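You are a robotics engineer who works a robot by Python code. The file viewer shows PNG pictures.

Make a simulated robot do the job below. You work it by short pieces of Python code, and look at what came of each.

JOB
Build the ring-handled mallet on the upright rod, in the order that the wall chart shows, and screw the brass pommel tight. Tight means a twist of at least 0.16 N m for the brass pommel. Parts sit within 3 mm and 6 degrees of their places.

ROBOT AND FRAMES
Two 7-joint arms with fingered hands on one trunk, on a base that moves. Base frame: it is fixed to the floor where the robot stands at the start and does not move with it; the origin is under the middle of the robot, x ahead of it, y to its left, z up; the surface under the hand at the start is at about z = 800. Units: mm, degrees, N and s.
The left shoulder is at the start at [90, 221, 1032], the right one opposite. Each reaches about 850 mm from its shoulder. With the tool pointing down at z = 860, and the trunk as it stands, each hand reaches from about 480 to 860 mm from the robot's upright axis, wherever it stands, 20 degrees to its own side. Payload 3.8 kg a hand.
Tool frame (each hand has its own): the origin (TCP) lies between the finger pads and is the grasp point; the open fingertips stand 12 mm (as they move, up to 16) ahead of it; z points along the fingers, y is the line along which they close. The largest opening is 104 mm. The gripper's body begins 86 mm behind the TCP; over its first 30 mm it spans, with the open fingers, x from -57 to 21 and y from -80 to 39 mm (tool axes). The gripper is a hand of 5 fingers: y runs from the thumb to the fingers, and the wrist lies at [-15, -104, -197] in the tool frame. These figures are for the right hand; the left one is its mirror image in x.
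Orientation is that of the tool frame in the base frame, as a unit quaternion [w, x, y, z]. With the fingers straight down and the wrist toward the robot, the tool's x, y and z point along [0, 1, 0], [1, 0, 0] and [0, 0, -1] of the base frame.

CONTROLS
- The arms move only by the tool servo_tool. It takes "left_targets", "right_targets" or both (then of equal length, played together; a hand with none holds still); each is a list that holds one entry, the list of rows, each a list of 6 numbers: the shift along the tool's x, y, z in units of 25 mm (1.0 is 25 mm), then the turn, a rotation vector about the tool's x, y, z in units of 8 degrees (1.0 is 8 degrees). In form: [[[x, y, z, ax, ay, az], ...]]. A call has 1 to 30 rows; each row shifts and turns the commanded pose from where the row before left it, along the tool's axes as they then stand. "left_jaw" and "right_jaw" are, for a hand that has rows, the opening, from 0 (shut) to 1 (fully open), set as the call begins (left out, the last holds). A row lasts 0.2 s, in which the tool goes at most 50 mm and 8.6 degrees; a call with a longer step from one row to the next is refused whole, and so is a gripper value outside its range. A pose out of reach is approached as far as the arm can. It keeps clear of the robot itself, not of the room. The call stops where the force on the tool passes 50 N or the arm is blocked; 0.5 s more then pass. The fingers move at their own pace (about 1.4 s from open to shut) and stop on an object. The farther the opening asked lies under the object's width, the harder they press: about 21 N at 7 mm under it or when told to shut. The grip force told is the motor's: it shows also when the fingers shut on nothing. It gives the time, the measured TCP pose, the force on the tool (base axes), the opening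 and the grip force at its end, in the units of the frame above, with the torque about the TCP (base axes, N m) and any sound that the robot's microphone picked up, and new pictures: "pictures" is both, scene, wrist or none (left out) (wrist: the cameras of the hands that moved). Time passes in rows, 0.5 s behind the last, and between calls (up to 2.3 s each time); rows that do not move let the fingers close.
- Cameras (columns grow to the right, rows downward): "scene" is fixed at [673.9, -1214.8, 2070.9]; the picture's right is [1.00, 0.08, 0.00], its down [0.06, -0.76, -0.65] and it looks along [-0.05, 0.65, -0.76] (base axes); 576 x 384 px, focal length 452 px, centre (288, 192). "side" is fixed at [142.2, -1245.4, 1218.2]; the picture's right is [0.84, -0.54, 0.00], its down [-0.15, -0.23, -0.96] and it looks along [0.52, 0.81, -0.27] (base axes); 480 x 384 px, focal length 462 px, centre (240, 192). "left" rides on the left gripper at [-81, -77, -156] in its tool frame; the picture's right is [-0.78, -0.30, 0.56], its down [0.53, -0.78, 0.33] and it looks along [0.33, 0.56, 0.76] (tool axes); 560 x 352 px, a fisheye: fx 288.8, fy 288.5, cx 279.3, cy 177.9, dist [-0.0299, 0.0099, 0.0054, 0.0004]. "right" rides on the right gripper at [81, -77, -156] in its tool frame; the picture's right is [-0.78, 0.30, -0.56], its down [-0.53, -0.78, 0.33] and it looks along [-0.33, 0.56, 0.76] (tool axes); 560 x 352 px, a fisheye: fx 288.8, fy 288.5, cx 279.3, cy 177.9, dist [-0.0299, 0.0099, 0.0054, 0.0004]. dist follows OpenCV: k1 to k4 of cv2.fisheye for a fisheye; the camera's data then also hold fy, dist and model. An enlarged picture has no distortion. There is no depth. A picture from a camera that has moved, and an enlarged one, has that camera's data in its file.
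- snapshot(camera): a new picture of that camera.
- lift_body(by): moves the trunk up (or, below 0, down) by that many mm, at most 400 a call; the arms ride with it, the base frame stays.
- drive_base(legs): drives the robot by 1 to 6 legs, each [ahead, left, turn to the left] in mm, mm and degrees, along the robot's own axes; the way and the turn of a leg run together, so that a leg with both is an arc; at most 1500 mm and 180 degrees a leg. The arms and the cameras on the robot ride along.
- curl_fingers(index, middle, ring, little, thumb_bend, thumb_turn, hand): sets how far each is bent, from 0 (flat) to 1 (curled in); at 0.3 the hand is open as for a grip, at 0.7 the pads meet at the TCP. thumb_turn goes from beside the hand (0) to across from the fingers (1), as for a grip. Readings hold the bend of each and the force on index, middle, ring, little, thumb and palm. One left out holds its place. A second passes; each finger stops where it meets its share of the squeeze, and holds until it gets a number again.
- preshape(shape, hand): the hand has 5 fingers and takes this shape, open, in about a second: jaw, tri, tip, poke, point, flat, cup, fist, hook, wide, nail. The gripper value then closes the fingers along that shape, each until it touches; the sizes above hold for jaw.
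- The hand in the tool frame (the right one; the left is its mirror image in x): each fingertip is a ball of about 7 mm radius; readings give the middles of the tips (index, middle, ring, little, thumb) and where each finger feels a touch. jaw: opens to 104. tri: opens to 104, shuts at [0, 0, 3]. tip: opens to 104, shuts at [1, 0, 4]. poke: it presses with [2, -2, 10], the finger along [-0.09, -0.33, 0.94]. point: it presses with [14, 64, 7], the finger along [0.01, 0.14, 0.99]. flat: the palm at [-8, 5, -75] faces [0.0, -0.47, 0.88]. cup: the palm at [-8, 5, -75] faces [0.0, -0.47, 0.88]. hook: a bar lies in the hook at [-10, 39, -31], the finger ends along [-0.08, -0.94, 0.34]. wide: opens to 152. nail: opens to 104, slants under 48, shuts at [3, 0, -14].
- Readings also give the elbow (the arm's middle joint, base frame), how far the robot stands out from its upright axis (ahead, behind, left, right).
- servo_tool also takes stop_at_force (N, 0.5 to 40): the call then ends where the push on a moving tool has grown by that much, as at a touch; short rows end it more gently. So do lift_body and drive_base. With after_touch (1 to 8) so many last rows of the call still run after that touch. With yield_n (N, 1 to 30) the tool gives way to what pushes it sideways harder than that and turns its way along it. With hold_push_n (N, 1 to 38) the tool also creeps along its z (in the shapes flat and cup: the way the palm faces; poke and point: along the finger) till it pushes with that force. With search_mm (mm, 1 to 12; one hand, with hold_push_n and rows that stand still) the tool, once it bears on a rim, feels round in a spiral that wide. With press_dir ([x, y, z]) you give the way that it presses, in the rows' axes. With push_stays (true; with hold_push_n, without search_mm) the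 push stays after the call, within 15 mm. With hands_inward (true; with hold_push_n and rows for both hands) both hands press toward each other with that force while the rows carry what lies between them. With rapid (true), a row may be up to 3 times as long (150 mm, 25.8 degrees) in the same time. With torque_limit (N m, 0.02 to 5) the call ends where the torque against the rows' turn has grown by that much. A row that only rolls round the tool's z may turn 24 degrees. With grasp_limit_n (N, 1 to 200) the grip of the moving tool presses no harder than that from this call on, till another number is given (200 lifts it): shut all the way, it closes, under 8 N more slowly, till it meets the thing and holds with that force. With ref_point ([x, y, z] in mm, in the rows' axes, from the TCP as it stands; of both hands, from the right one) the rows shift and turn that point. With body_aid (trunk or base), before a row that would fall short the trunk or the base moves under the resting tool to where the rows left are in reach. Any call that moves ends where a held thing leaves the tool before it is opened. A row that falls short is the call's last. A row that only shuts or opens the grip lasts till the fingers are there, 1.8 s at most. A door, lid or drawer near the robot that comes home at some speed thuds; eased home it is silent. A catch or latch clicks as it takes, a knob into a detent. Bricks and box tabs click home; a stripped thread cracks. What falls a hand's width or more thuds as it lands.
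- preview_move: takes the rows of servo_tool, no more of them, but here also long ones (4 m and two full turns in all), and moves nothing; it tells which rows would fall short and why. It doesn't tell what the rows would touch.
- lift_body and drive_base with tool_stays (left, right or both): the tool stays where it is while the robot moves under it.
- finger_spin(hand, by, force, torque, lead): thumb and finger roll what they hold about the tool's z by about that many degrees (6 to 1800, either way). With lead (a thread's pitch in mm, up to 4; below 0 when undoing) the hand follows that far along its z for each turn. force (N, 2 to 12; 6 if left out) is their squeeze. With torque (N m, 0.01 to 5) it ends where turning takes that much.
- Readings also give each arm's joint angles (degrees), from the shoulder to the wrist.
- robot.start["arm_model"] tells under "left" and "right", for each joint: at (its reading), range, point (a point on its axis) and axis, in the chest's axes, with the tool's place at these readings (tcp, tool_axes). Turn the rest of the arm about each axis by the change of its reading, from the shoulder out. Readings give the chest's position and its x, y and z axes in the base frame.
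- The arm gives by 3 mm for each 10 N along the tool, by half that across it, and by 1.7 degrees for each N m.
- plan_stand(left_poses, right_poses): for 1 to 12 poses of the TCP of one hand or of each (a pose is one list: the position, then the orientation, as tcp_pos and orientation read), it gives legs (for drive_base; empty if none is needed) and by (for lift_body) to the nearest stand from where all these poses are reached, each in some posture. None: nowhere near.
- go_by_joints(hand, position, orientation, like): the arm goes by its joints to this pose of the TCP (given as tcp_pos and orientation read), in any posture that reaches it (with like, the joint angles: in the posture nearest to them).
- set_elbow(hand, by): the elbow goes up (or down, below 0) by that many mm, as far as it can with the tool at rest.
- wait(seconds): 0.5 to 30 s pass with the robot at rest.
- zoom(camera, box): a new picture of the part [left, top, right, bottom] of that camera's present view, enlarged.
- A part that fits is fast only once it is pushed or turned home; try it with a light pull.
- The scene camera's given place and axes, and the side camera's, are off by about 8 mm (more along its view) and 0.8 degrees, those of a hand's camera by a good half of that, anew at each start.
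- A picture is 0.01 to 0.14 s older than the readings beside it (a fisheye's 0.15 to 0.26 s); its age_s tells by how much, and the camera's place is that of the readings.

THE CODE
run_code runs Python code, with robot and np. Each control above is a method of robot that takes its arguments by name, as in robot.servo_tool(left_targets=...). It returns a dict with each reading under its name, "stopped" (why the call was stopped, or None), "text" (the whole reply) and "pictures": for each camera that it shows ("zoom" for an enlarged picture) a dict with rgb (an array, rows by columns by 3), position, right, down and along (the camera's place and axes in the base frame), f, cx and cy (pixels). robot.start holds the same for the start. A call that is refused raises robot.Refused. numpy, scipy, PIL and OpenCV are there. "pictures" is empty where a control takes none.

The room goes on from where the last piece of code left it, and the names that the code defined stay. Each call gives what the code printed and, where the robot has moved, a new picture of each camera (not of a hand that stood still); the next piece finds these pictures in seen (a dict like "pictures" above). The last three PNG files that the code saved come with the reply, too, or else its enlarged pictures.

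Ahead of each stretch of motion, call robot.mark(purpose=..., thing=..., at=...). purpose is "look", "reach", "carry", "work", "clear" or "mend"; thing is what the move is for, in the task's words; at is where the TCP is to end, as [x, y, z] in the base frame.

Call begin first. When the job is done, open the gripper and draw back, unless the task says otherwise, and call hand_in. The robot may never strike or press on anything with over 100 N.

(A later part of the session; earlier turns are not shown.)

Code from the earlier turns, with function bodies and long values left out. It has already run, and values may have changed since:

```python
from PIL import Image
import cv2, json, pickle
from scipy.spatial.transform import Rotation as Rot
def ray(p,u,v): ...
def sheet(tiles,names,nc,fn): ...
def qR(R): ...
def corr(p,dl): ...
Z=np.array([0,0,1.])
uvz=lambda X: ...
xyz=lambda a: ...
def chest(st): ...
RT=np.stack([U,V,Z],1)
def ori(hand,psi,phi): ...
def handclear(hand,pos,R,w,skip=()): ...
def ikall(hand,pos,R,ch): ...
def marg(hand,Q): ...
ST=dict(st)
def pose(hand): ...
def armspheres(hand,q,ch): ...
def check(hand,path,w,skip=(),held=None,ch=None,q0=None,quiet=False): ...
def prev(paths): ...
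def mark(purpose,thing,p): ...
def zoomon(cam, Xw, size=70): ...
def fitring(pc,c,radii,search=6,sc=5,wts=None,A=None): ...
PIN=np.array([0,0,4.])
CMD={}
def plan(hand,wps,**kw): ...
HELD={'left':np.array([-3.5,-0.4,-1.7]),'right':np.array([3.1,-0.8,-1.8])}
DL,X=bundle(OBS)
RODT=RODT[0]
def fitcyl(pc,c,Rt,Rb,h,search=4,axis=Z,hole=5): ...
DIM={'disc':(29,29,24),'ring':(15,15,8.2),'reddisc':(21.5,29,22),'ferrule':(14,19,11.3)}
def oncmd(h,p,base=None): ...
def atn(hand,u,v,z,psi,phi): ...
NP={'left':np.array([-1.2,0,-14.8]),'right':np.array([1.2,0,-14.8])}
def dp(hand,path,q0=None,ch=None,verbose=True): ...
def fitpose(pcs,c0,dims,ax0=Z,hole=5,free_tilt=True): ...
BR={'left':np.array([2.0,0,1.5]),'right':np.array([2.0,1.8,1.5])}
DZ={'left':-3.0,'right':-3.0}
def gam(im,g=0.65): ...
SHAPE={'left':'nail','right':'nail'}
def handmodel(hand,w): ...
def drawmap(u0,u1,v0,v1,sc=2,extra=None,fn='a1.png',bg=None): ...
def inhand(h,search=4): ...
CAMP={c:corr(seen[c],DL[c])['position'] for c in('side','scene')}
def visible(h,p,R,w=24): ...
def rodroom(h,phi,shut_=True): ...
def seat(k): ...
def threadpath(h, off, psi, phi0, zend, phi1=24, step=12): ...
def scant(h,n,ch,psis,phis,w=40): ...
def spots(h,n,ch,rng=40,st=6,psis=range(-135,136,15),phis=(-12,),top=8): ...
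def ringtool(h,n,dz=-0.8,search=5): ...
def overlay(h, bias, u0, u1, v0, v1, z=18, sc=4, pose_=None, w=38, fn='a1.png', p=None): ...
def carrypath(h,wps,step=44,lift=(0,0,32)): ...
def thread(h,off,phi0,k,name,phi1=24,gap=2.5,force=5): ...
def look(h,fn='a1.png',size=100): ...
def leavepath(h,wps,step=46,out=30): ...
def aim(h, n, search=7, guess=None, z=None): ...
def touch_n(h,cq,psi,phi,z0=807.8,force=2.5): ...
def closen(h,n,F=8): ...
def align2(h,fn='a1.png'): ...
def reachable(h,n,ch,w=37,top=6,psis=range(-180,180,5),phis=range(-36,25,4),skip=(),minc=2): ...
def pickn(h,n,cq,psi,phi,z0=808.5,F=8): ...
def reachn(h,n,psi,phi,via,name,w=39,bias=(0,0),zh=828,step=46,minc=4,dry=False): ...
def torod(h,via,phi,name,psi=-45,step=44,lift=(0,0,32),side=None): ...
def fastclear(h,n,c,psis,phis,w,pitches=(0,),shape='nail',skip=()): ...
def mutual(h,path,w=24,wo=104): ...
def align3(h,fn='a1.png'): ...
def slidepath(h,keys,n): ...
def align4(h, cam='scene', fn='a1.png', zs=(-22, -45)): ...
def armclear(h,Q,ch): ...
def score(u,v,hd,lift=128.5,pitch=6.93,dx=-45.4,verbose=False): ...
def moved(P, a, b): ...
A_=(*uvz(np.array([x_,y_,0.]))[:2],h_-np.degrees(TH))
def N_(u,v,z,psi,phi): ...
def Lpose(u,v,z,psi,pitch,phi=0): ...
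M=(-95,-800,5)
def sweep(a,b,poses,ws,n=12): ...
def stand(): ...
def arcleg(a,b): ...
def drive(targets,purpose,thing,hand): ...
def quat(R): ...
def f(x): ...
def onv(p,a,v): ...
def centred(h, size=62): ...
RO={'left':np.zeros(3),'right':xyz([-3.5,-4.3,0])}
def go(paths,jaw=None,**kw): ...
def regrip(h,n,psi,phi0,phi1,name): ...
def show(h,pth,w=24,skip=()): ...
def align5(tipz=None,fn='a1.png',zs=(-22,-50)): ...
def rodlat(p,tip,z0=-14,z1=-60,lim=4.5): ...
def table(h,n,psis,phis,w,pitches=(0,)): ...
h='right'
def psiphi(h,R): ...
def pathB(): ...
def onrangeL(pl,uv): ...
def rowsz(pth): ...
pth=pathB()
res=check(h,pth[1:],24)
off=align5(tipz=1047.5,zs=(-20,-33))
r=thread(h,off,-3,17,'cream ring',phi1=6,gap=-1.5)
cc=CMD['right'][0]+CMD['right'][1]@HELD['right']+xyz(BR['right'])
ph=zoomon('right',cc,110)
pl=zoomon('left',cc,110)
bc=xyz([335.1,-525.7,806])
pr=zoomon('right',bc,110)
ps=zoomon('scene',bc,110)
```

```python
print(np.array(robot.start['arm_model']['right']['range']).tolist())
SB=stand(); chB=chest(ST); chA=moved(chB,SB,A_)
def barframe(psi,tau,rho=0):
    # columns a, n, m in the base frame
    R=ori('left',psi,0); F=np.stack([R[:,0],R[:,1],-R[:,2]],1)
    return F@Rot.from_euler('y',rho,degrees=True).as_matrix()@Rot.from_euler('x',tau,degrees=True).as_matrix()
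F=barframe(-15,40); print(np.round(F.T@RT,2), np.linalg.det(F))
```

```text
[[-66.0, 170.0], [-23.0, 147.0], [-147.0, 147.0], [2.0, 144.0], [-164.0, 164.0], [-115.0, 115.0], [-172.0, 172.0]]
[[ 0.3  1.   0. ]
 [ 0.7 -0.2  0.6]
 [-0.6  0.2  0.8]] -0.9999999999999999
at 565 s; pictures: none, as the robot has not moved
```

```python
def barframe(psi,tau,rho=0):
    R=ori('left',psi,0); F=np.stack([R[:,0],R[:,1],-R[:,2]],1)
    return F@Rot.from_euler('y',rho,degrees=True).as_matrix()@Rot.from_euler('x',-tau,degrees=True).as_matrix()
def Lbar(c,F,s=16,phi=0):
    R=np.stack([F[:,0],F[:,1],-F[:,2]],1)@Rot.from_euler('y',-phi,degrees=True).as_matrix(); return c+s*F[:,0]+3*F[:,2]-R@NP['left'],R
def Rbar(c,F,s=-26,phi=0,dn=-1):
    R=np.stack([F[:,0],F[:,2],F[:,1]],1)@Rot.from_euler('y',phi,degrees=True).as_matrix(); return c+s*F[:,0]+dn*F[:,1]-R@PIN,R
def branches(h,P,ch):
    Q,E,d=ikall(h,*P,ch)
    if not len(Q): return {}
    m=marg(h,Q); out={}
    for sg in(-1,1):
        k=np.where(np.sign(Q[:,5])==sg)[0]
        if len(k): j=k[m[k].argmax()]; out[sg]=(int(m[j]),np.round(Q[j]).astype(int).tolist())
    return out
print(PIN,NP)
for S_ in (A_,(-120,-400,-14),(-150,-480,0)):
    ch=moved(chB,SB,S_); print('stand',np.round(S_))
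    print(' L pick',branches('left',Lbar(xyz([335,-526,806]),barframe(-16,0)),ch))
    print(' R place',branches('right',Rbar(xyz([345,-531,811]),barframe(-10,90)),ch))
    for c,psi,tau in (((335,-500,900),-15,40),((400,-420,950),-15,40),((400,-420,950),10,40),((400,-420,1000),10,20),((335,-500,900),15,40)):
        F=barframe(psi,tau); print(' ',c,psi,tau,'L',branches('left',Lbar(xyz(c),F),ch),'R',branches('right',Rbar(xyz(c),F),ch))
```

```text
[0. 0. 4.] {'left': array([ -1.8,  -0.6, -14.5]), 'right': array([  1.8,  -0.6, -14.5])}
stand [ -24. -327.  -14.]
 L pick {-1: (32, [84, 10, -110, 107, 34, -83, 108]), 1: (26, [96, 4, -120, 107, -137, 75, -63])}
 R place {-1: (12, [75, 59, -99, 131, 24, -69, 84]), 1: (11, [109, 48, -135, 131, -152, 60, -75])}
  (335, -500, 900) -15 40 L {-1: (36, [100, 14, -103, 93, 95, -78, 77]), 1: (36, [100, 14, -103, 93, -85, 78, -103])} R {-1: (4, [78, 43, -129, 139, -41, -109, 111]), 1: (4, [78, 43, -129, 139, 139, 109, -69])}
  (400, -420, 950) -15 40 L {-1: (37, [112, 27, -110, 96, 105, -77, 64]), 1: (37, [112, 27, -110, 96, -75, 77, -116])} R {-1: (12, [58, 31, -96, 132, -39, -102, 88]), 1: (12, [58, 31, -96, 132, 141, 102, -92])}
  (400, -420, 950) 10 40 L {-1: (37, [111, 31, -108, 101, 103, -78, 91]), 1: (37, [111, 31, -108, 101, -77, 78, -89])} R {-1: (7, [93, 45, -125, 137, -34, -75, 112]), 1: (7, [93, 45, -125, 137, 146, 75, -68])}
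  (400, -420, 1000) 10 20 L {-1: (31, [119, 30, -106, 113, 90, -83, 105]), 1: (31, [119, 30, -106, 113, -90, 83, -75])} R {-1: (10, [87, 45, -124, 134, -58, -83, 117]), 1: (10, [87, 45, -124, 134, 122, 83, -63])}
  (335, -500, 900) 15 40 L {-1: (40, [102, 17, -105, 100, 96, -74, 110]), 1: (40, [102, 17, -105, 100, -84, 74, -70])} R {-1: (5, [65, 75, -111, 138, -66, -50, 120]), 1: (5, [65, 75, -111, 138, 114, 50, -60])}
stand [-120 -400  -14]
 L pick {-1: (36, [66, 30, -88, 107, 24, -78, 82]), 1: (23, [98, 22, -122, 107, -141, 63, -74])}
 R place {-1: (33, [73, 36, -91, 110, 30, -74, 80]), 1: (23, [100, 29, -120, 110, -140, 61, -81])}
  (335, -500, 900) -15 40 L {-1: (38, [103, 23, -108, 86, 99, -77, 59]), 1: (38, [103, 23, -108, 86, -81, 77, -121])} R {-1: (22, [47, 32, -89, 121, -46, -90, 89]), 1: (22, [47, 32, -89, 121, 134, 90, -91])}
  (400, -420, 950) -15 40 L {-1: (34, [110, 32, -111, 81, 105, -80, 44]), 1: (34, [110, 32, -111, 81, -75, 80, -136])} R {-1: (32, [41, 10, -72, 108, -48, -83, 73]), 1: (32, [41, 10, -72, 108, 132, 83, -107])}
  (400, -420, 950) 10 40 L {-1: (34, [109, 37, -108, 87, 103, -81, 71]), 1: (34, [109, 37, -108, 87, -77, 81, -109])} R {-1: (28, [81, 29, -105, 115, -25, -67, 103]), 1: (17, [34, 23, -60, 115, 147, 48, -116])}
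  (400, -420, 1000) 10 20 L {-1: (35, [119, 40, -110, 103, 88, -80, 86]), 1: (35, [119, 40, -110, 103, -92, 80, -94])} R {-1: (31, [76, 28, -105, 113, -51, -73, 112]), 1: (31, [76, 28, -105, 113, 129, 73, -68])}
  (335, -500, 900) 15 40 L {-1: (39, [102, 29, -106, 93, 97, -76, 92]), 1: (39, [102, 29, -106, 93, -83, 76, -88])} R {-1: (19, [69, 51, -104, 125, -46, -54, 110]), 1: (19, [69, 51, -104, 125, 134, 54, -70])}
stand [-150 -480    0]
 L pick {-1: (43, [64, 26, -84, 101, 27, -69, 65]), 1: (24, [98, 19, -122, 101, -139, 52, -87])}
 R place {-1: (33, [71, 38, -89, 111, 29, -81, 90]), 1: (25, [100, 31, -120, 111, -138, 69, -72])}
  (335, -500, 900) -15 40 L {-1: (35, [102, 13, -108, 72, 102, -78, 42]), 1: (34, [99, 13, -104, 72, -81, 80, -137])} R {-1: (27, [23, 21, -65, 116, -61, -86, 77]), 1: (27, [23, 21, -65, 116, 119, 86, -103])}
  (400, -420, 950) -15 40 L {-1: (33, [108, 15, -113, 59, 111, -81, 25]), 1: (18, [95, 18, -89, 59, -90, 92, -153])} R {-1: (26, [39, 5, -66, 100, -54, -88, 73]), 1: (26, [39, 5, -66, 100, 126, 88, -107])}
  (400, -420, 950) 10 40 L {-1: (34, [108, 21, -111, 67, 109, -81, 52]), 1: (34, [108, 21, -111, 67, -71, 81, -128])} R {-1: (31, [79, 28, -102, 112, -22, -78, 102]), 1: (27, [17, 7, -42, 112, 136, 45, -131])}
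  (400, -420, 1000) 10 20 L {-1: (37, [116, 29, -109, 89, 91, -75, 68]), 1: (37, [116, 29, -109, 89, -89, 75, -112])} R {-1: (34, [70, 28, -98, 110, -49, -80, 104]), 1: (34, [66, 29, -94, 110, 129, 78, -78])}
  (335, -500, 900) 15 40 L {-1: (38, [101, 19, -106, 80, 100, -77, 75]), 1: (38, [101, 19, -106, 80, -80, 77, -105])} R {-1: (18, [73, 48, -110, 125, -39, -72, 109]), 1: (18, [73, 48, -110, 125, 141, 72, -71])}
at 565 s; pictures: none, as the robot has not moved
```

```python
def los(h,q,ch,P,Xw,cam='side',w=37):
    S,_=handmodel(h,w); A=np.vstack([np.c_[P[0]+S[:,:3]@P[1].T,S[:,3]],armspheres(h,q,ch)]); o=CAMP[cam]; d=(Xw-o)/np.linalg.norm(Xw-o)
    t=np.clip((A[:,:3]-o)@d,0,np.linalg.norm(Xw-o)); return round(float((np.linalg.norm(o+t[:,None]*d-A[:,:3],axis=1)-A[:,3]).min()))
for rel,z,dpsi in (((380,-330),900,0),((400,-350),880,-10),((420,-300),900,0),((350,-400),880,-20)):
    th=np.radians(SB[2]); uv=np.array(SB[:2])+np.array([[np.cos(th),-np.sin(th)],[np.sin(th),np.cos(th)]])@rel
    P=atn(h,uv[0],uv[1],z,SB[2]+dpsi,0); pth=leavepath(h,[atn(h,435,-700,1045,96,4),atn(h,455,-880,1020,78,0),P],step=44)
    print(rel,z,np.round(uv),'at A',np.round(uvz(moved(P,SB,A_)[0]))); res=check(h,pth[2:],37); Q=dp(h,pth); print(rowsz(pth))
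    print(' los',los(h,Q[-1],chA,moved(P,SB,A_),RODT+10*Z),los(h,Q[-1],chA,moved(P,SB,A_),xyz([335,-526,806])),los(h,Q[-1],chA,moved(P,SB,A_),RODT,'scene'))
    poses={'right':P,'left':CMD['left']}; ws={'right':37,'left':40}
    print(' ',sweep(SB,M,poses,ws),sweep(M,A_,{k:moved(v,SB,M) for k,v in poses.items()},ws))
```

```text
(380, -330) 900 [  538. -1000.] at A [ 264. -742.  886.]
right 12 rows {'hand': ((14.2, 'tip', 'stack'), 1), 'arm': (95, 'board', 1), 'margin': [29, 27, 25, 26, 21, 13, 7, 5, 3, 3, 4, 4], 'q': [-21.0, 45.0, 24.0, 139.0, 41.0, -76.0, 20.0]}
cost 3802 max step 11 min margin 3 min|q6| 84 end [-10, 23, 24, 139, 32, -89, 3]
(np.float64(42.29946804152642), np.float64(5.7934194730786155))
 los 55 11 144
  [((74.9, 'idx', 'board'), 'right', np.float64(0.0)), ((98.8, 'tip', 'rod'), 'left', np.float64(1.0))] [((84.7, 'idx', 'head'), 'right', np.float64(1.0)), ((98.8, 'tip', 'rod'), 'left', np.float64(0.0))]
(400, -350) 880 [ 566. -996.] at A [ 278. -767.  866.]
right 13 rows {'hand': ((9.4, 'idx', 'board'), 10), 'arm': (95, 'board', 1), 'margin': [29, 27, 25, 26, 22, 14, 8, 6, 5, 6, 7, 8, 9], 'q': [28.0, 102.0, -48.0, 134.0, 39.0, -46.0, 74.0]}
cost 3042 max step 11 min margin 5 min|q6| 84 end [-8, 23, 20, 134, 24, -86, 11]
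(np.float64(40.84478837164834), np.float64(6.8677097886865885))
 los 51 31 132
  [((84.7, 'idx', 'table'), 'right', np.float64(0.0)), ((98.8, 'tip', 'rod'), 'left', np.float64(1.0))] [((76.2, 'idx', 'table'), 'right', np.float64(0.64)), ((98.8, 'tip', 'rod'), 'left', np.float64(0.0))]
(420, -300) 900 [ 538. -950.] at A [ 310. -723.  886.]
right 11 rows {'hand': ((-3.9, 'idx', 'board'), 9), 'arm': (96, 'board', 1), 'margin': [29, 26, 27, 28, 19, 11, 7, 7, 7, 9, 9], 'q': [-13.0, 71.0, 8.0, 134.0, 44.0, -65.0, 44.0]}
cost 2475 max step 11 min margin 7 min|q6| 84 end [-2, 29, 12, 134, 29, -88, 12]
(np.float64(43.8049856965008), np.float64(6.989974135406778))
 los 33 39 105
  [((28.6, 'idx', 'board'), 'right', np.float64(0.0)), ((98.8, 'tip', 'rod'), 'left', np.float64(1.0))] [((51.5, 'idx', 'head'), 'right', np.float64(1.0)), ((98.8, 'tip', 'rod'), 'left', np.float64(0.0))]
(350, -400) 880 [  574. -1066.] at A [ 217. -803.  866.]
right 14 rows {'hand': ((14.3, 'tip', 'stack'), 1), 'arm': (95, 'board', 1), 'margin': [29, 27, 25, 26, 21, 13, 7, 4, 2, 1, 1, 2, 4, 5], 'q': [-28.0, 33.0, 33.0, 139.0, 31.0, -78.0, 26.0]}
cost 5217 max step 11 min margin 1 min|q6| 84 end [-16, 17, 33, 139, 24, -86, 10]
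(np.float64(41.47896859310284), np.float64(7.244894216757128))
 los 79 5 175
  [((99.0, 'tip', 'table'), 'right', np.float64(0.0)), ((98.8, 'tip', 'rod'), 'left', np.float64(1.0))] [((77.5, 'idx', 'table'), 'right', np.float64(0.73)), ((98.8, 'tip', 'rod'), 'left', np.float64(0.0))]
at 565 s; pictures: none, as the robot has not moved
```

```python
for uvz_,psi in (((636,-990,880),60),((650,-1000,860),55),((640,-1040,870),50),((660,-1020,850),50)):
    P=atn(h,*uvz_,psi,0); pth=leavepath(h,[atn(h,440,-700,1050,96,4),atn(h,500,-820,1075,85,0),atn(h,575,-935,1030,70,0),P],step=44)
    print(uvz_,'at A',np.round(uvz(moved(P,SB,A_)[0]))); res=check(h,pth[2:],37); Q=dp(h,pth); print(rowsz(pth),[handclear(h,p,R,37)[0] for p,R in pth[3:]])
    print(' los',los(h,Q[-1],chA,moved(P,SB,A_),RODT+10*Z),los(h,Q[-1],chA,moved(P,SB,A_),xyz([335,-526,806])),los(h,Q[-1],chA,moved(P,SB,A_),RODT,'scene'))
    poses={'right':P,'left':CMD['left']}; ws={'right':37,'left':40}
    print(' ',sweep(SB,M,poses,ws),sweep(M,A_,{k:moved(v,SB,M) for k,v in poses.items()},ws))
```

```text
(636, -990, 880) at A [ 313. -829.  866.]
right 14 rows {'hand': ((-2.5, 'idx', 'board'), 9), 'arm': (95, 'board', 1), 'margin': [29, 26, 26, 23, 22, 23, 24, 21, 20, 21, 22, 24, 27, 28], 'q': [-3.0, 40.0, 22.0, 116.0, 49.0, -76.0, -6.0]}
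cost 1582 max step 10 min margin 12 min|q6| 81 end [0, 34, 23, 116, 45, -81, -10]
(np.float64(42.192175478635505), np.float64(4.367696239398475)) [19.9, 30.8, 62.6, 73.2, 61.1, 42.9, 17.5, 0.8, -2.5, 19.9, 47.9, 48.0, 37.6, 33.2]
 los -3 12 149
  [((33.2, 'palm', 'wall'), 'right', np.float64(0.0)), ((98.8, 'tip', 'rod'), 'left', np.float64(1.0))] [((75.5, 'thumb', 'table'), 'right', np.float64(0.73)), ((98.8, 'tip', 'rod'), 'left', np.float64(0.0))]
(650, -1000, 860) at A [ 309. -845.  846.]
right 14 rows {'hand': ((-3.3, 'idx', 'board'), 9), 'arm': (95, 'board', 1), 'margin': [29, 26, 25, 22, 21, 22, 23, 21, 20, 21, 23, 26, 29, 30], 'q': [-4.0, 39.0, 22.0, 113.0, 46.0, -74.0, -4.0]}
cost 1672 max step 10 min margin 13 min|q6| 78 end [-1, 32, 24, 113, 42, -78, -9]
(np.float64(44.137698498453005), np.float64(4.569091477309068)) [20.1, 32.9, 68.0, 70.8, 58.2, 35.4, 9.5, 3.1, 4.1, 34.7, 52.7, 36.2, 24.7, 19.8]
 los 18 1 155
  [((19.8, 'palm', 'wall'), 'right', np.float64(0.0)), ((98.8, 'tip', 'rod'), 'left', np.float64(1.0))] [((55.9, 'thumb', 'table'), 'right', np.float64(0.73)), ((98.8, 'tip', 'rod'), 'left', np.float64(0.0))]
(640, -1040, 870) at A [ 268. -852.  856.]
right 15 rows {'hand': ((0.3, 'idx', 'board'), 9), 'arm': (95, 'board', 1), 'margin': [29, 26, 26, 23, 22, 23, 24, 22, 20, 19, 19, 19, 21, 23, 24], 'q': [-11.0, 35.0, 30.0, 120.0, 45.0, -76.0, -2.0]}
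cost 1688 max step 10 min margin 13 min|q6| 82 end [-5, 26, 32, 120, 39, -83, -10]
(np.float64(41.43051904450795), np.float64(4.288850247095081)) [19.9, 30.1, 60.4, 74.1, 62.3, 45.8, 20.7, 4.3, 0.3, 20.4, 54.7, 56.0, 43.3, 34.6, 30.9]
 los 21 14 180
  [((30.9, 'palm', 'wall'), 'right', np.float64(0.0)), ((98.8, 'tip', 'rod'), 'left', np.float64(1.0))] [((66.2, 'idx', 'table'), 'right', np.float64(0.82)), ((98.8, 'tip', 'rod'), 'left', np.float64(0.0))]
(660, -1020, 850) at A [ 295. -863.  836.]
right 15 rows {'hand': ((-2.1, 'idx', 'board'), 9), 'arm': (95, 'board', 1), 'margin': [29, 26, 26, 23, 22, 22, 24, 21, 20, 20, 21, 23, 26, 29, 30], 'q': [-6.0, 36.0, 25.0, 113.0, 43.0, -73.0, -2.0]}
cost 1670 max step 10 min margin 12 min|q6| 77 end [-3, 30, 27, 113, 39, -77, -7]
(np.float64(42.42657296485703), np.float64(4.391960857363314)) [19.9, 31.0, 63.3, 72.9, 60.8, 42.0, 16.5, 0.4, -2.1, 25.4, 56.6, 42.7, 26.7, 15.6, 10.9]
 los 31 -7 169
  [((10.9, 'palm', 'wall'), 'right', np.float64(0.0)), ((98.8, 'tip', 'rod'), 'left', np.float64(1.0))] [((46.2, 'idx', 'table'), 'right', np.float64(0.91)), ((98.8, 'tip', 'rod'), 'left', np.float64(0.0))]
at 565 s; pictures: none, as the robot has not moved
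```

```python
P=atn(h,636,-1060,856,50,0); pth=leavepath(h,[atn(h,440,-700,1050,96,4),atn(h,495,-830,1085,84,0),atn(h,570,-965,1040,68,0),P],step=46)
print('at A',np.round(uvz(moved(P,SB,A_)[0]))); res=check(h,pth[2:],37); Q=dp(h,pth); print(rowsz(pth),[handclear(h,p,R,37)[0] for p,R in pth[3:]])
print(' los',los(h,Q[-1],chA,moved(P,SB,A_),RODT+10*Z),los(h,Q[-1],chA,moved(P,SB,A_),xyz([335,-526,806])))
poses={'right':P,'left':CMD['left']}; ws={'right':37,'left':40}
print(' ',sweep(SB,M,poses,ws),sweep(M,A_,{k:moved(v,SB,M) for k,v in poses.items()},ws)); r=prev({h:pth})
```

```text
at A [ 248. -857.  842.]
right 15 rows {'hand': ((15.2, 'tip', 'stack'), 1), 'arm': (95, 'board', 1), 'margin': [29, 26, 25, 22, 21, 21, 20, 18, 16, 15, 15, 17, 19, 22, 23], 'q': [-15.0, 32.0, 34.0, 120.0, 45.0, -75.0, -6.0]}
cost 2096 max step 10 min margin 12 min|q6| 77 end [-12, 29, 34, 120, 43, -77, -9]
(np.float64(44.26222181043368), np.float64(4.390052803568353)) [20.1, 33.0, 68.1, 77.2, 68.4, 52.2, 28.8, 23.6, 26.7, 46.5, 73.4, 60.4, 47.5, 38.7, 34.9]
 los 42 8
  [((34.9, 'palm', 'wall'), 'right', np.float64(0.0)), ((98.8, 'tip', 'rod'), 'left', np.float64(1.0))] [((52.2, 'idx', 'table'), 'right', np.float64(0.91)), ((98.8, 'tip', 'rod'), 'left', np.float64(0.0))]
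preview: every row is in reach
right fingertips at the last pose, as now bent (base frame): [[883.0, -859.0, 852.0], [883.0, -884.0, 898.0], [898.0, -892.0, 904.0], [908.0, -899.0, 910.0], [866.0, -895.0, 854.0]]
at 565 s; pictures: scene, side
```

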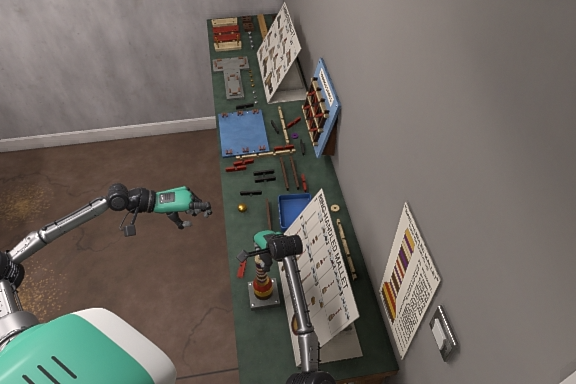

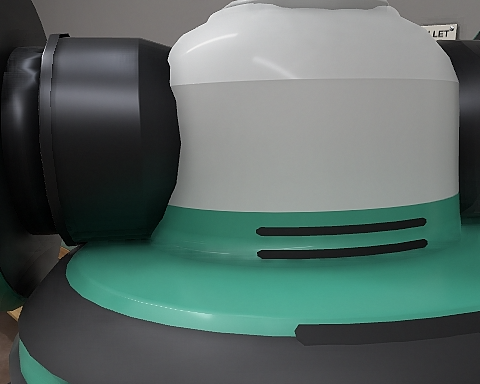

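```python
mark('clear','cream ring',pth[-1][0]); r=go({h:pth},{h:37}); assert r['stopped'] is None
pl=zoomon('left',xyz([390.7,-641.8,1000]),150); pl2=zoomon('left',xyz([390.7,-641.8,1030]),70)
sheet([cv2.resize(gam(pl['rgb'],.8),(500,500)),cv2.resize(gam(pl2['rgb'],.8),(500,500))],['left','left'],2,'a1.png')
cuv2,s2,v2=fitcyl(pl2,xyz([390.7,-641.6,1017]),15,15,8.2,3); print('stack',onrangeL(pl2,cuv2),s2)
tuv,st_,vt=fitcyl(pl2,xyz([390.7,-641.6,1047.5]),3.0,4,2,3,hole=2.9); print('tip',onrangeL(pl2,tuv),st_)
```

```text
t 570.1 stopped None []
right pinch uvz [  635.8 -1066.6   835.6] F [0.4, 0.1, 0.8] T [0.01, 0.0, -0.07] w 36.4 gf 0.1 ff [0.0, 0.0, 0.1, 0.0, 0.1, 0.0] q [-18.0, 34.0, 34.0, 121.0, 48.0, -72.0, -5.0] elbow [  344.5 -1366.4   944.9]
  err right [ 1.5 -1.7 -1.9] [0.15, 0.05, 0.26]
stack [ 390.7 -641.2 1016.8] 0.6109378729071485
tip [ 390.7 -641.7 1047.4] 0.7562620374926139
at 570 s; pictures: scene, right, side, a1.png
```

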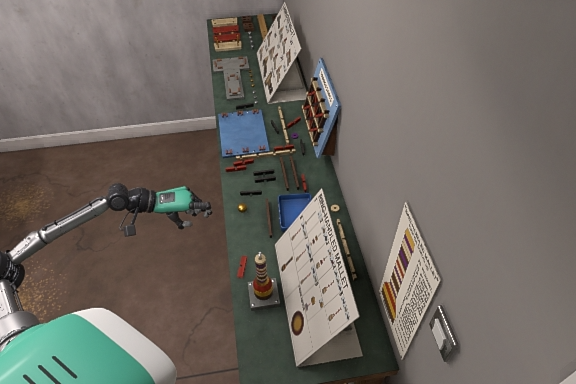

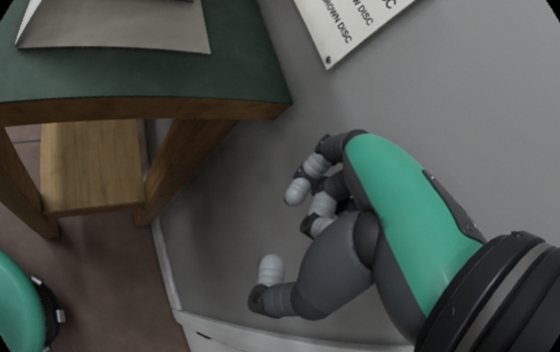

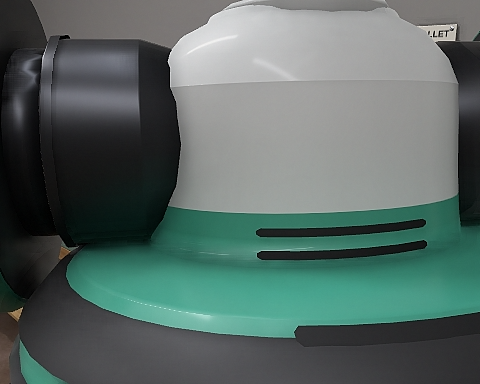

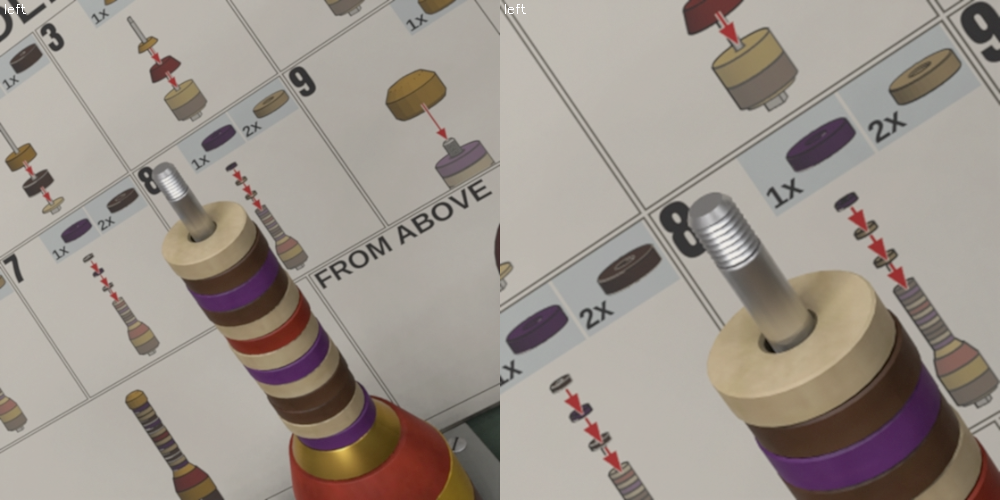

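```python
r=drive([M,A_],'reach','cream ring','left')
print(RO, ST['chest position'])
```

```text
legs [[20.6, 336.5, -47.1], [33.5, 479.1, -19.2]]
t 575.8 stopped None []
left pinch uvz [ 555.1 -289.6 1103.7] F [0.1, -0.7, 0.9] T [-0.01, -0.03, 0.04] w 40.7 gf 0.1 ff [0.0, 0.0, 0.0, 0.1, 0.0, 0.1] q [85.0, 72.0, -65.0, 108.0, 112.0, -42.0, -24.0] elbow [ 267.8  111.8 1156.1]
right pinch uvz [ 245.4 -848.6  835.8] F [-0.2, 0.3, 0.5] T [-0.01, -0.03, 0.01] w 36.4 gf 0.0 ff [0.0, 0.0, 0.0, 0.0, 0.1, 0.0] q [-18.0, 34.0, 34.0, 121.0, 48.0, -72.0, -5.0] elbow [-146.8 -700.8  947.9]
stand [ -14.4 -324.5  -14.6] [587.0, 346.0, 561.0, 507.0] [69.1, -315.5, 1172.9]
  err left [-6.3  6.2 -2.8] [0.1, -0.32, 0.62]
  err right [-8.4  7.1 -1.7] [0.11, -0.2, 0.23]
{'left': array([0., 0., 0.]), 'right': array([-2.3, -5. ,  0. ])} [69.1, -315.5, 1172.9]
at 576 s; pictures: scene, right, left, side
```

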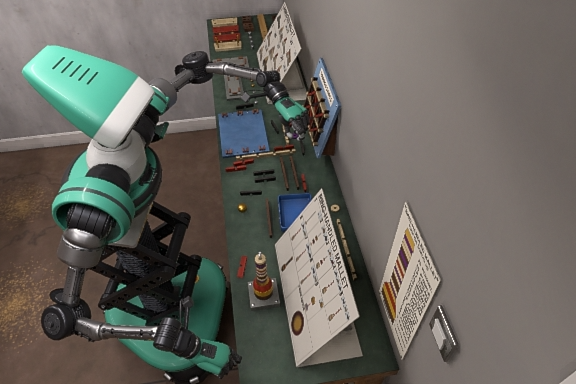

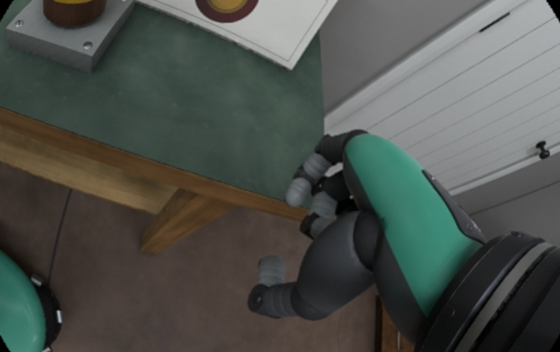

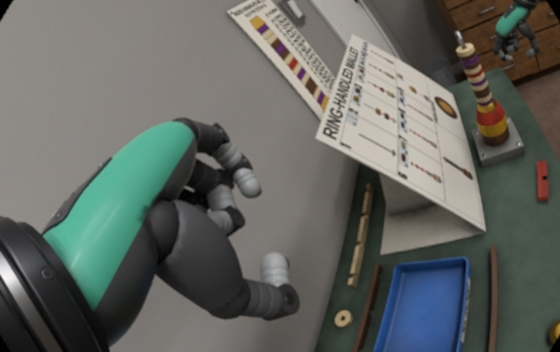

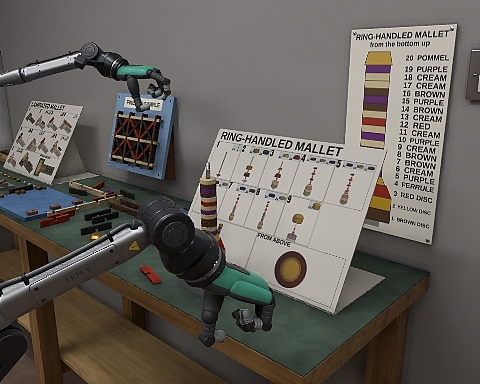

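```python
for hh in ('left','right'): CMD[hh]=pose(hh); RO[hh]=np.zeros(3)
h='left'; print(DZ,BR,SHAPE,psiphi(h,CMD[h][1]), np.round(CMD[h][1].T@RT,2))
p=oncmd(h,zoomon(h,X['C4'],90)); c_,s_,v1=fitring(p,X['C4'],[4.9,14.8],search=14); print('C4',uvz(c_),uvz(X['C4']),s_,uvz(p['position']))
p2=oncmd(h,zoomon(h,RODT-20*Z,110)); cuv,s2,v2=fitcyl(p2,xyz([390.7,-641.8,1015]),15,15,8.2,12); o,d=ray(p2,*cuv); t=(RODT-o)@d; print('stack top',uvz(o+t*d),s2)
ps=corr(zoomon('side',RODT-15*Z,70),DL['side']); cuv,s3,v3=fitcyl(ps,xyz([390.7,-641.8,1015]),15,15,8.2,4); o,d=ray(ps,*cuv); dh=d*[1,1,0]; print('side stack',uvz(o+d*((RODT-o)@dh)/(dh@dh)),s3)
tuv,st_,vt=fitcyl(ps,RODT,3.0,4,2,4,hole=2.9); o,d=ray(ps,*tuv); dh=d*[1,1,0]; print('side tip',uvz(o+d*((RODT-o)@dh)/(dh@dh)),st_)
sheet([cv2.resize(v1,(400,400)),v2,v3,vt],['C4','stack left','stack side','tip side'],4,'a1.png')
```

```text
{'left': -3.0, 'right': 0} {'left': array([ 1. ,  0.8, -0.5]), 'right': array([-3.8, -6.4,  0. ])} {'left': 'nail', 'right': 'nail'} (np.float64(-66.2), np.float64(-0.3)) [[ 0.9  0.4  0. ]
 [ 0.4 -0.8  0.5]
 [ 0.2 -0.4 -0.9]]
C4 [ 688.1 -336.5  810. ] [ 690.2 -338.5  810. ] 0.9817987429251515 [ 422.9 -195.1 1202.8]
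stack top [ 389.  -631.1 1018.1] 0.8262409380008294
side stack [ 390.  -641.2 1013.7] 0.7300191594766302
side tip [ 390.6 -641.7 1039.3] 0.7439558415626536
at 576 s; pictures: a1.png
```

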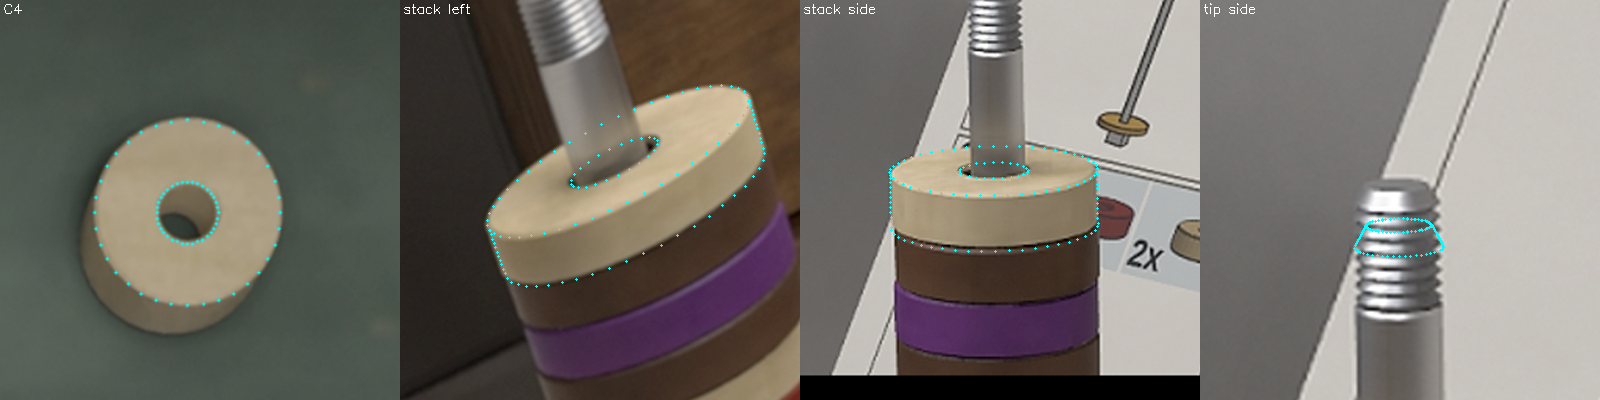

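```python
pz=zoomon('scene',xyz([620,-200,802]),520); Image.fromarray(gam(pz['rgb'],.8)).resize((1000,667)).save('a1.png')
table('left','C4',np.arange(-130,-69,5),np.arange(-36,-11,3),37)
```

```text
C4 pitch 0 psi [-130, -125, -120, -115, -110, -105, -100, -95, -90, -85, -80, -75, -70]
 -36   -2.9   -0.9    0.6    1.6    3.8    6.7    9.8    6.7    4.4    2.2    1.3    1.1    1.1 ('idx', 'bar16')
 -33   -2.3    0.1    1.7    2.9    5.1    8.1    9.3    6.6    4.5    2.8    2.2    2.1    2.2 ('curl', 'wall')
 -30   -8.9    1.1    2.8    4.2    6.5    7.6    6.9    6.4    4.7    3.5    2.9    1.7    0.8 ('curl', 'wall')
 -27  -15.7   -4.9    3.8    5.4    6.3    5.3    4.6    4.1    3.4    1.8    0.3   -0.8   -1.7 ('curl', 'wall')
 -24  -22.5  -12.3   -1.9    5.4    4.2    3.2    2.4    1.9    0.9   -0.8   -2.2   -3.3   -4.1 ('curl', 'wall')
 -21  -29.6  -19.8   -9.8    0.2    2.2    1.1    0.3   -0.3   -1.5   -3.2   -4.6   -5.6   -6.4 ('curl', 'wall')
 -18  -36.7  -27.4  -17.9   -8.3    0.3   -0.9   -1.7   -2.3   -3.9   -5.5   -6.9   -7.9   -8.6 ('curl', 'wall')
 -15  -43.9  -35.1  -26.0  -16.8   -7.4   -2.7   -3.6   -4.2   -6.1   -7.8   -9.1  -10.0  -10.7 ('curl', 'wall')
 -12  -51.2  -42.9  -34.3  -25.4  -16.3   -7.2   -5.4   -6.3   -8.2   -9.9  -11.2  -12.1  -12.7 ('curl', 'wall')
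at 576 s; pictures: a1.png
```

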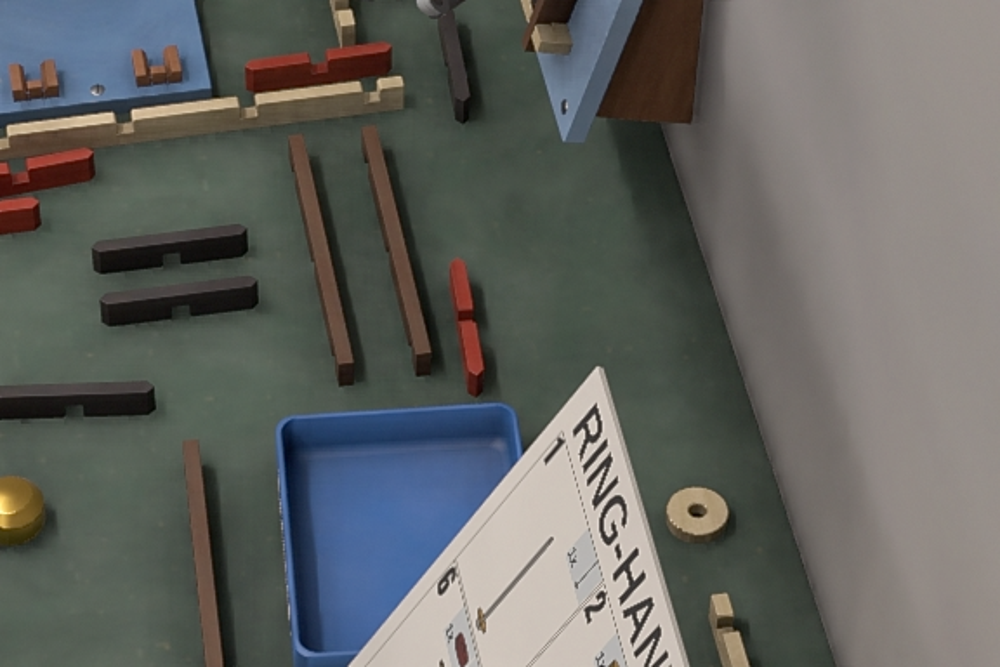

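```python
drawmap(280,750,-620,300,1.3)
cq=np.array([688.5,-337.5])
pth=plan(h,[atn(h,660,-320,950,-95,-26),atn(h,cq[0],cq[1]+3,862,-103,-31),atn(h,cq[0],cq[1],828,-103,-31)],step=44); print(rowsz(pth))
res=check(h,pth,38,skip=('C4',)); Q=dp(h,pth); r=prev({h:pth}); print([handclear(h,p,R,38,('C4',)) for p,R in pth])
for c in ((670,-228),(665,-215),(668,-250),(660,-270),(660,-190),(670,-170)):
    F=fastclear(h,'C4',c,np.arange(-110,1,6),np.arange(-9,4,3),36); print(c,F[:4])
```

```text
(np.float64(42.8445736963354), np.float64(8.109220118208082))
left 10 rows {'hand': ((9.7, 'curl', 'wall'), 10), 'arm': (61, 'sample', 10), 'margin': [38, 43, 49, 55, 61, 64, 62, 56, 50, 48], 'q': [71.0, 30.0, -71.0, 51.0, 106.0, -45.0, -98.0]}
cost 1353 max step 12 min margin 38 min|q6| 42 end [71, 30, -71, 51, 106, -45, -98]
preview: every row is in reach
left fingertips at the last pose, as now bent (base frame): [[753.0, -186.0, 828.0], [743.0, -155.0, 861.0], [753.0, -152.0, 876.0], [759.0, -151.0, 888.0], [751.0, -131.0, 829.0]]
[(99.0, 'tip', 'table'), (99.0, 'tip', 'table'), (99.0, 'tip', 'table'), (85.0, 'curl', 'wall'), (67.8, 'curl', 'wall'), (51.2, 'curl', 'wall'), (34.9, 'curl', 'wall'), (22.9, 'curl', 'wall'), (12.6, 'curl', 'wall'), (9.9, 'curl', 'wall'), (9.7, 'curl', 'wall')]
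(670, -228) [(13.3, np.int64(-32), np.int64(-9), 0, 'idx', 'wall'), (11.9, np.int64(-32), np.int64(-6), 0, 'palm', 'wall'), (11.2, np.int64(-38), np.int64(-9), 0, 'curl', 'wall'), (9.9, np.int64(-26), np.int64(-9), 0, 'idx', 'wall')]
(665, -215) [(13.8, np.int64(-44), np.int64(-9), 0, 'thumb', 'bar8'), (12.4, np.int64(-50), np.int64(-9), 0, 'curl', 'wall'), (11.8, np.int64(-44), np.int64(-6), 0, 'palm', 'sample'), (11.0, np.int64(-38), np.int64(-6), 0, 'thumb', 'bar8')]
(668, -250) [(13.6, np.int64(-32), np.int64(-6), 0, 'thumb', 'bar8'), (13.4, np.int64(-32), np.int64(-9), 0, 'thumb', 'bar8'), (13.2, np.int64(-38), np.int64(-9), 0, 'curl', 'wall'), (11.8, np.int64(-32), np.int64(-3), 0, 'palm', 'wall')]
(660, -270) [(10.6, np.int64(-68), np.int64(-3), 0, 'tip', 'bar15'), (10.6, np.int64(-68), np.int64(-6), 0, 'tip', 'bar15'), (10.6, np.int64(-68), np.int64(-9), 0, 'tip', 'bar15'), (9.8, np.int64(-62), np.int64(-3), 0, 'tip', 'bar15')]
(660, -190) [(-0.0, np.int64(-32), np.int64(-9), 0, 'palm', 'sample'), (-0.2, np.int64(-26), np.int64(-9), 0, 'thumb', 'bar8'), (-1.0, np.int64(-38), np.int64(-9), 0, 'palm', 'sample'), (-1.8, np.int64(-20), np.int64(-9), 0, 'thumb', 'bar8')]
(670, -170) [(-15.8, np.int64(-8), np.int64(-6), 0, 'palm', 'sample'), (-16.2, np.int64(-8), np.int64(-9), 0, 'palm', 'sample'), (-16.2, np.int64(-20), np.int64(-3), 0, 'palm', 'sample'), (-16.4, np.int64(-26), np.int64(-6), 0, 'palm', 'sample')]
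at 576 s; pictures: scene, side, a1.png
```

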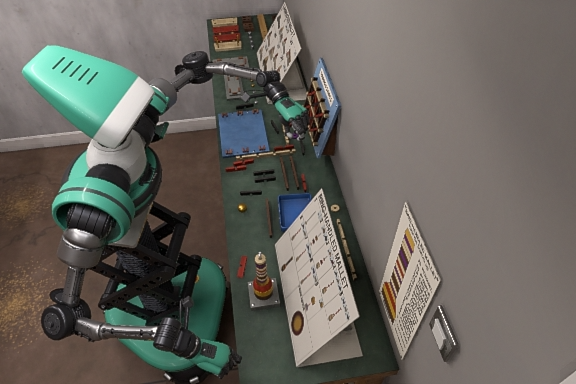

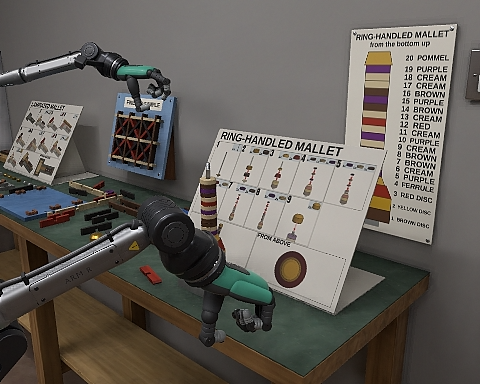

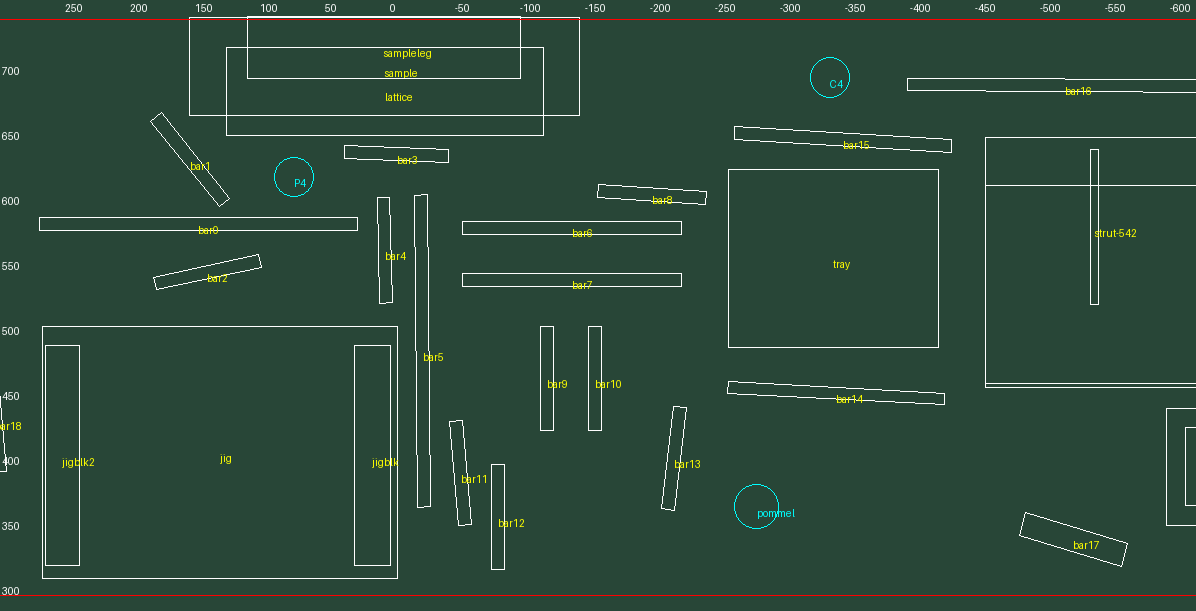

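```python
mark('reach','cream ring',pth[-1][0]); r=go({h:pth},{h:38}); assert r['stopped'] is None
a,b,vis=aim(h,'C4',search=6,guess=xyz([688.5,-337.5,811]))
p=oncmd(h,zoomon(h,xyz(a),62)); c2,ax,sc_,tl_=fitpose([p],xyz(a),DIM['ring']); print(uvz(c2),sc_,np.degrees(ax@RT)[:2], uvz(p['position']))
sheet([cv2.resize(vis,(400,400)),tl_[0]],['top','cyl'],2,'a1.png')
```

```text
t 578.2 stopped None []
left pinch uvz [ 700.1 -342.2  814.2] F [-0.1, -0.6, -0.4] T [-0.01, 0.04, -0.04] w 37.4 gf 0.1 ff [0.0, 0.0, 0.1, 0.1, 0.0, 0.0] q [71.0, 29.0, -70.0, 49.0, 105.0, -46.0, -99.0] elbow [ 352.3  -67.2 1059.6]
  err left [ 0.9 -1.7  1.1] [0.11, 0.24, -0.11]
aim left C4 free [ 687.1 -335.6  810. ] at assumed height [ 685.8 -334.5  811. ] scores [0.7 0.8 0.8 0.7 0.6 0.5 0.5]
[ 689.7 -337.6  808.2] [0.81] [-1.1  0.8] [ 571.  -232.1  902.8]
at 578 s; pictures: scene, left, side, a1.png
```

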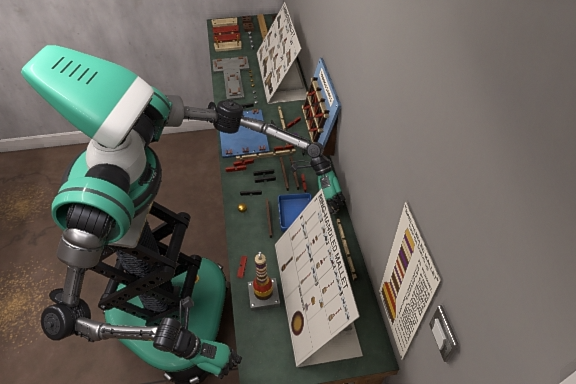

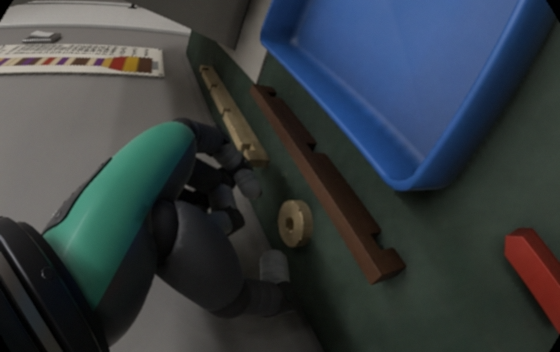

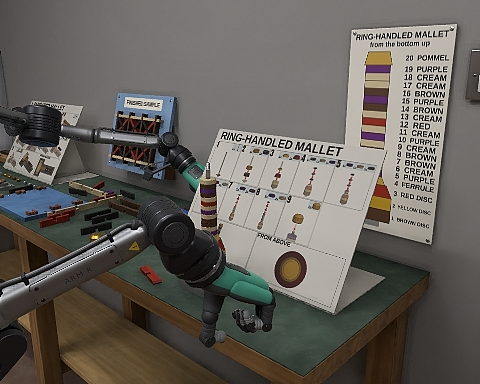

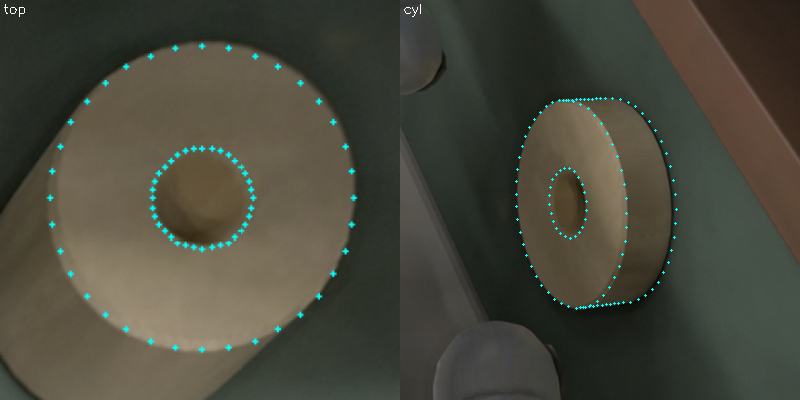

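```python
cq=np.array([688.7,-336.8]); mark('reach','cream ring',atn(h,cq[0],cq[1],807.5,-103,-31)[0])
r=touch_n(h,cq,-103,-31,807.5); tch=r.get(h+'_touch') or [None]*5; zc=uvz(CMD[h][0]+CMD[h][1]@NP[h])[2]
assert r['stopped'] is not None and abs(zc-807.5)<4 and all(t is None for t in tch[1:4]), 'touch not as expected'
dx,ex,v=centred(h); Image.fromarray(v).save('a1.png')
c0=uvz(CMD[h][0]+CMD[h][1]@NP[h])
for keys in ([(0,0,-103,-31),(-3,40,-98,-29),(-10,75,-75,-27),(669-c0[0],-232-c0[1],-36,-26)],[(0,0,-103,-31),(-3,40,-98,-29),(-12,80,-80,-27),(666-c0[0],-225-c0[1],-44,-26)]):
    pth=slidepath(h,keys,13); res=check(h,pth,26,skip=('C4',)); print([handclear(h,p,R,26,('C4','table')) for p,R in pth]); print(rowsz(pth))
```

```text
t 580.2 stopped stopped in row 8 (left hand): the force on the tool changed by as much as was asked; the commanded pose now lies on the row's line, as far along as the tool got []
left pinch uvz [ 699.4 -341.3  793.1] F [0.1, 0.0, 1.3] T [0.02, 0.05, -0.01] w 38.2 gf 0.0 ff [0.5, 0.1, 0.1, 0.0, 0.5, 0.1] q [69.0, 27.0, -68.0, 45.0, 106.0, -46.0, -102.0] elbow [ 347.3  -77.7 1052.4]
  err left [ 0.1 -1.4  7. ] [-0.02, 0.27, -0.03]
NP cmd [ 688.7 -336.8  808. ] [[-5.9, 23.1, -6.7], None, None, None, [-6.7, -21.3, -8.5]]
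in hand [  0.    1.  -12.5] 0.68 | free fit [ -1.9  -0.9 -15.5] tilt vs assumed (tool x,y) [-0.8 -0.4] [0.76]
off along x 2.6 along y 1.6
left 13 rows {'hand': ((1.7, 'idx', 'table'), 1), 'arm': (40, 'sample', 4), 'margin': [45, 46, 48, 50, 53, 58, 63, 65, 67, 67, 65, 63, 61], 'q': [57.0, 42.0, -63.0, 80.0, 27.0, -54.0, 17.0]}
[(8.3, 'idx', 'bar15'), (8.3, 'idx', 'bar15'), (8.2, 'idx', 'bar15'), (8.1, 'idx', 'bar15'), (8.1, 'idx', 'bar15'), (9.3, 'idx', 'bar15'), (11.4, 'curl', 'wall'), (10.8, 'curl', 'wall'), (10.6, 'curl', 'wall'), (11.0, 'curl', 'wall'), (12.4, 'curl', 'wall'), (14.9, 'curl', 'wall'), (17.4, 'thumb', 'bar8'), (14.7, 'thumb', 'bar8')]
(np.float64(10.254050211791181), np.float64(9.466481618982183))
left 13 rows {'hand': ((1.7, 'idx', 'table'), 1), 'arm': (40, 'sample', 4), 'margin': [45, 47, 48, 50, 53, 58, 61, 65, 67, 68, 65, 62, 62], 'q': [55.0, 44.0, -60.0, 82.0, 32.0, -49.0, 6.0]}
[(8.3, 'idx', 'bar15'), (8.3, 'idx', 'bar15'), (8.2, 'idx', 'bar15'), (8.1, 'idx', 'bar15'), (8.1, 'idx', 'bar15'), (8.7, 'idx', 'bar15'), (9.8, 'idx', 'bar15'), (10.8, 'idx', 'bar15'), (11.7, 'idx', 'bar15'), (14.0, 'curl', 'wall'), (15.1, 'curl', 'wall'), (17.1, 'curl', 'wall'), (17.0, 'thumb', 'bar8'), (13.9, 'thumb', 'bar8')]
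(np.float64(10.605208330037302), np.float64(8.951233060702052))
at 580 s; pictures: scene, left, side, a1.png
```

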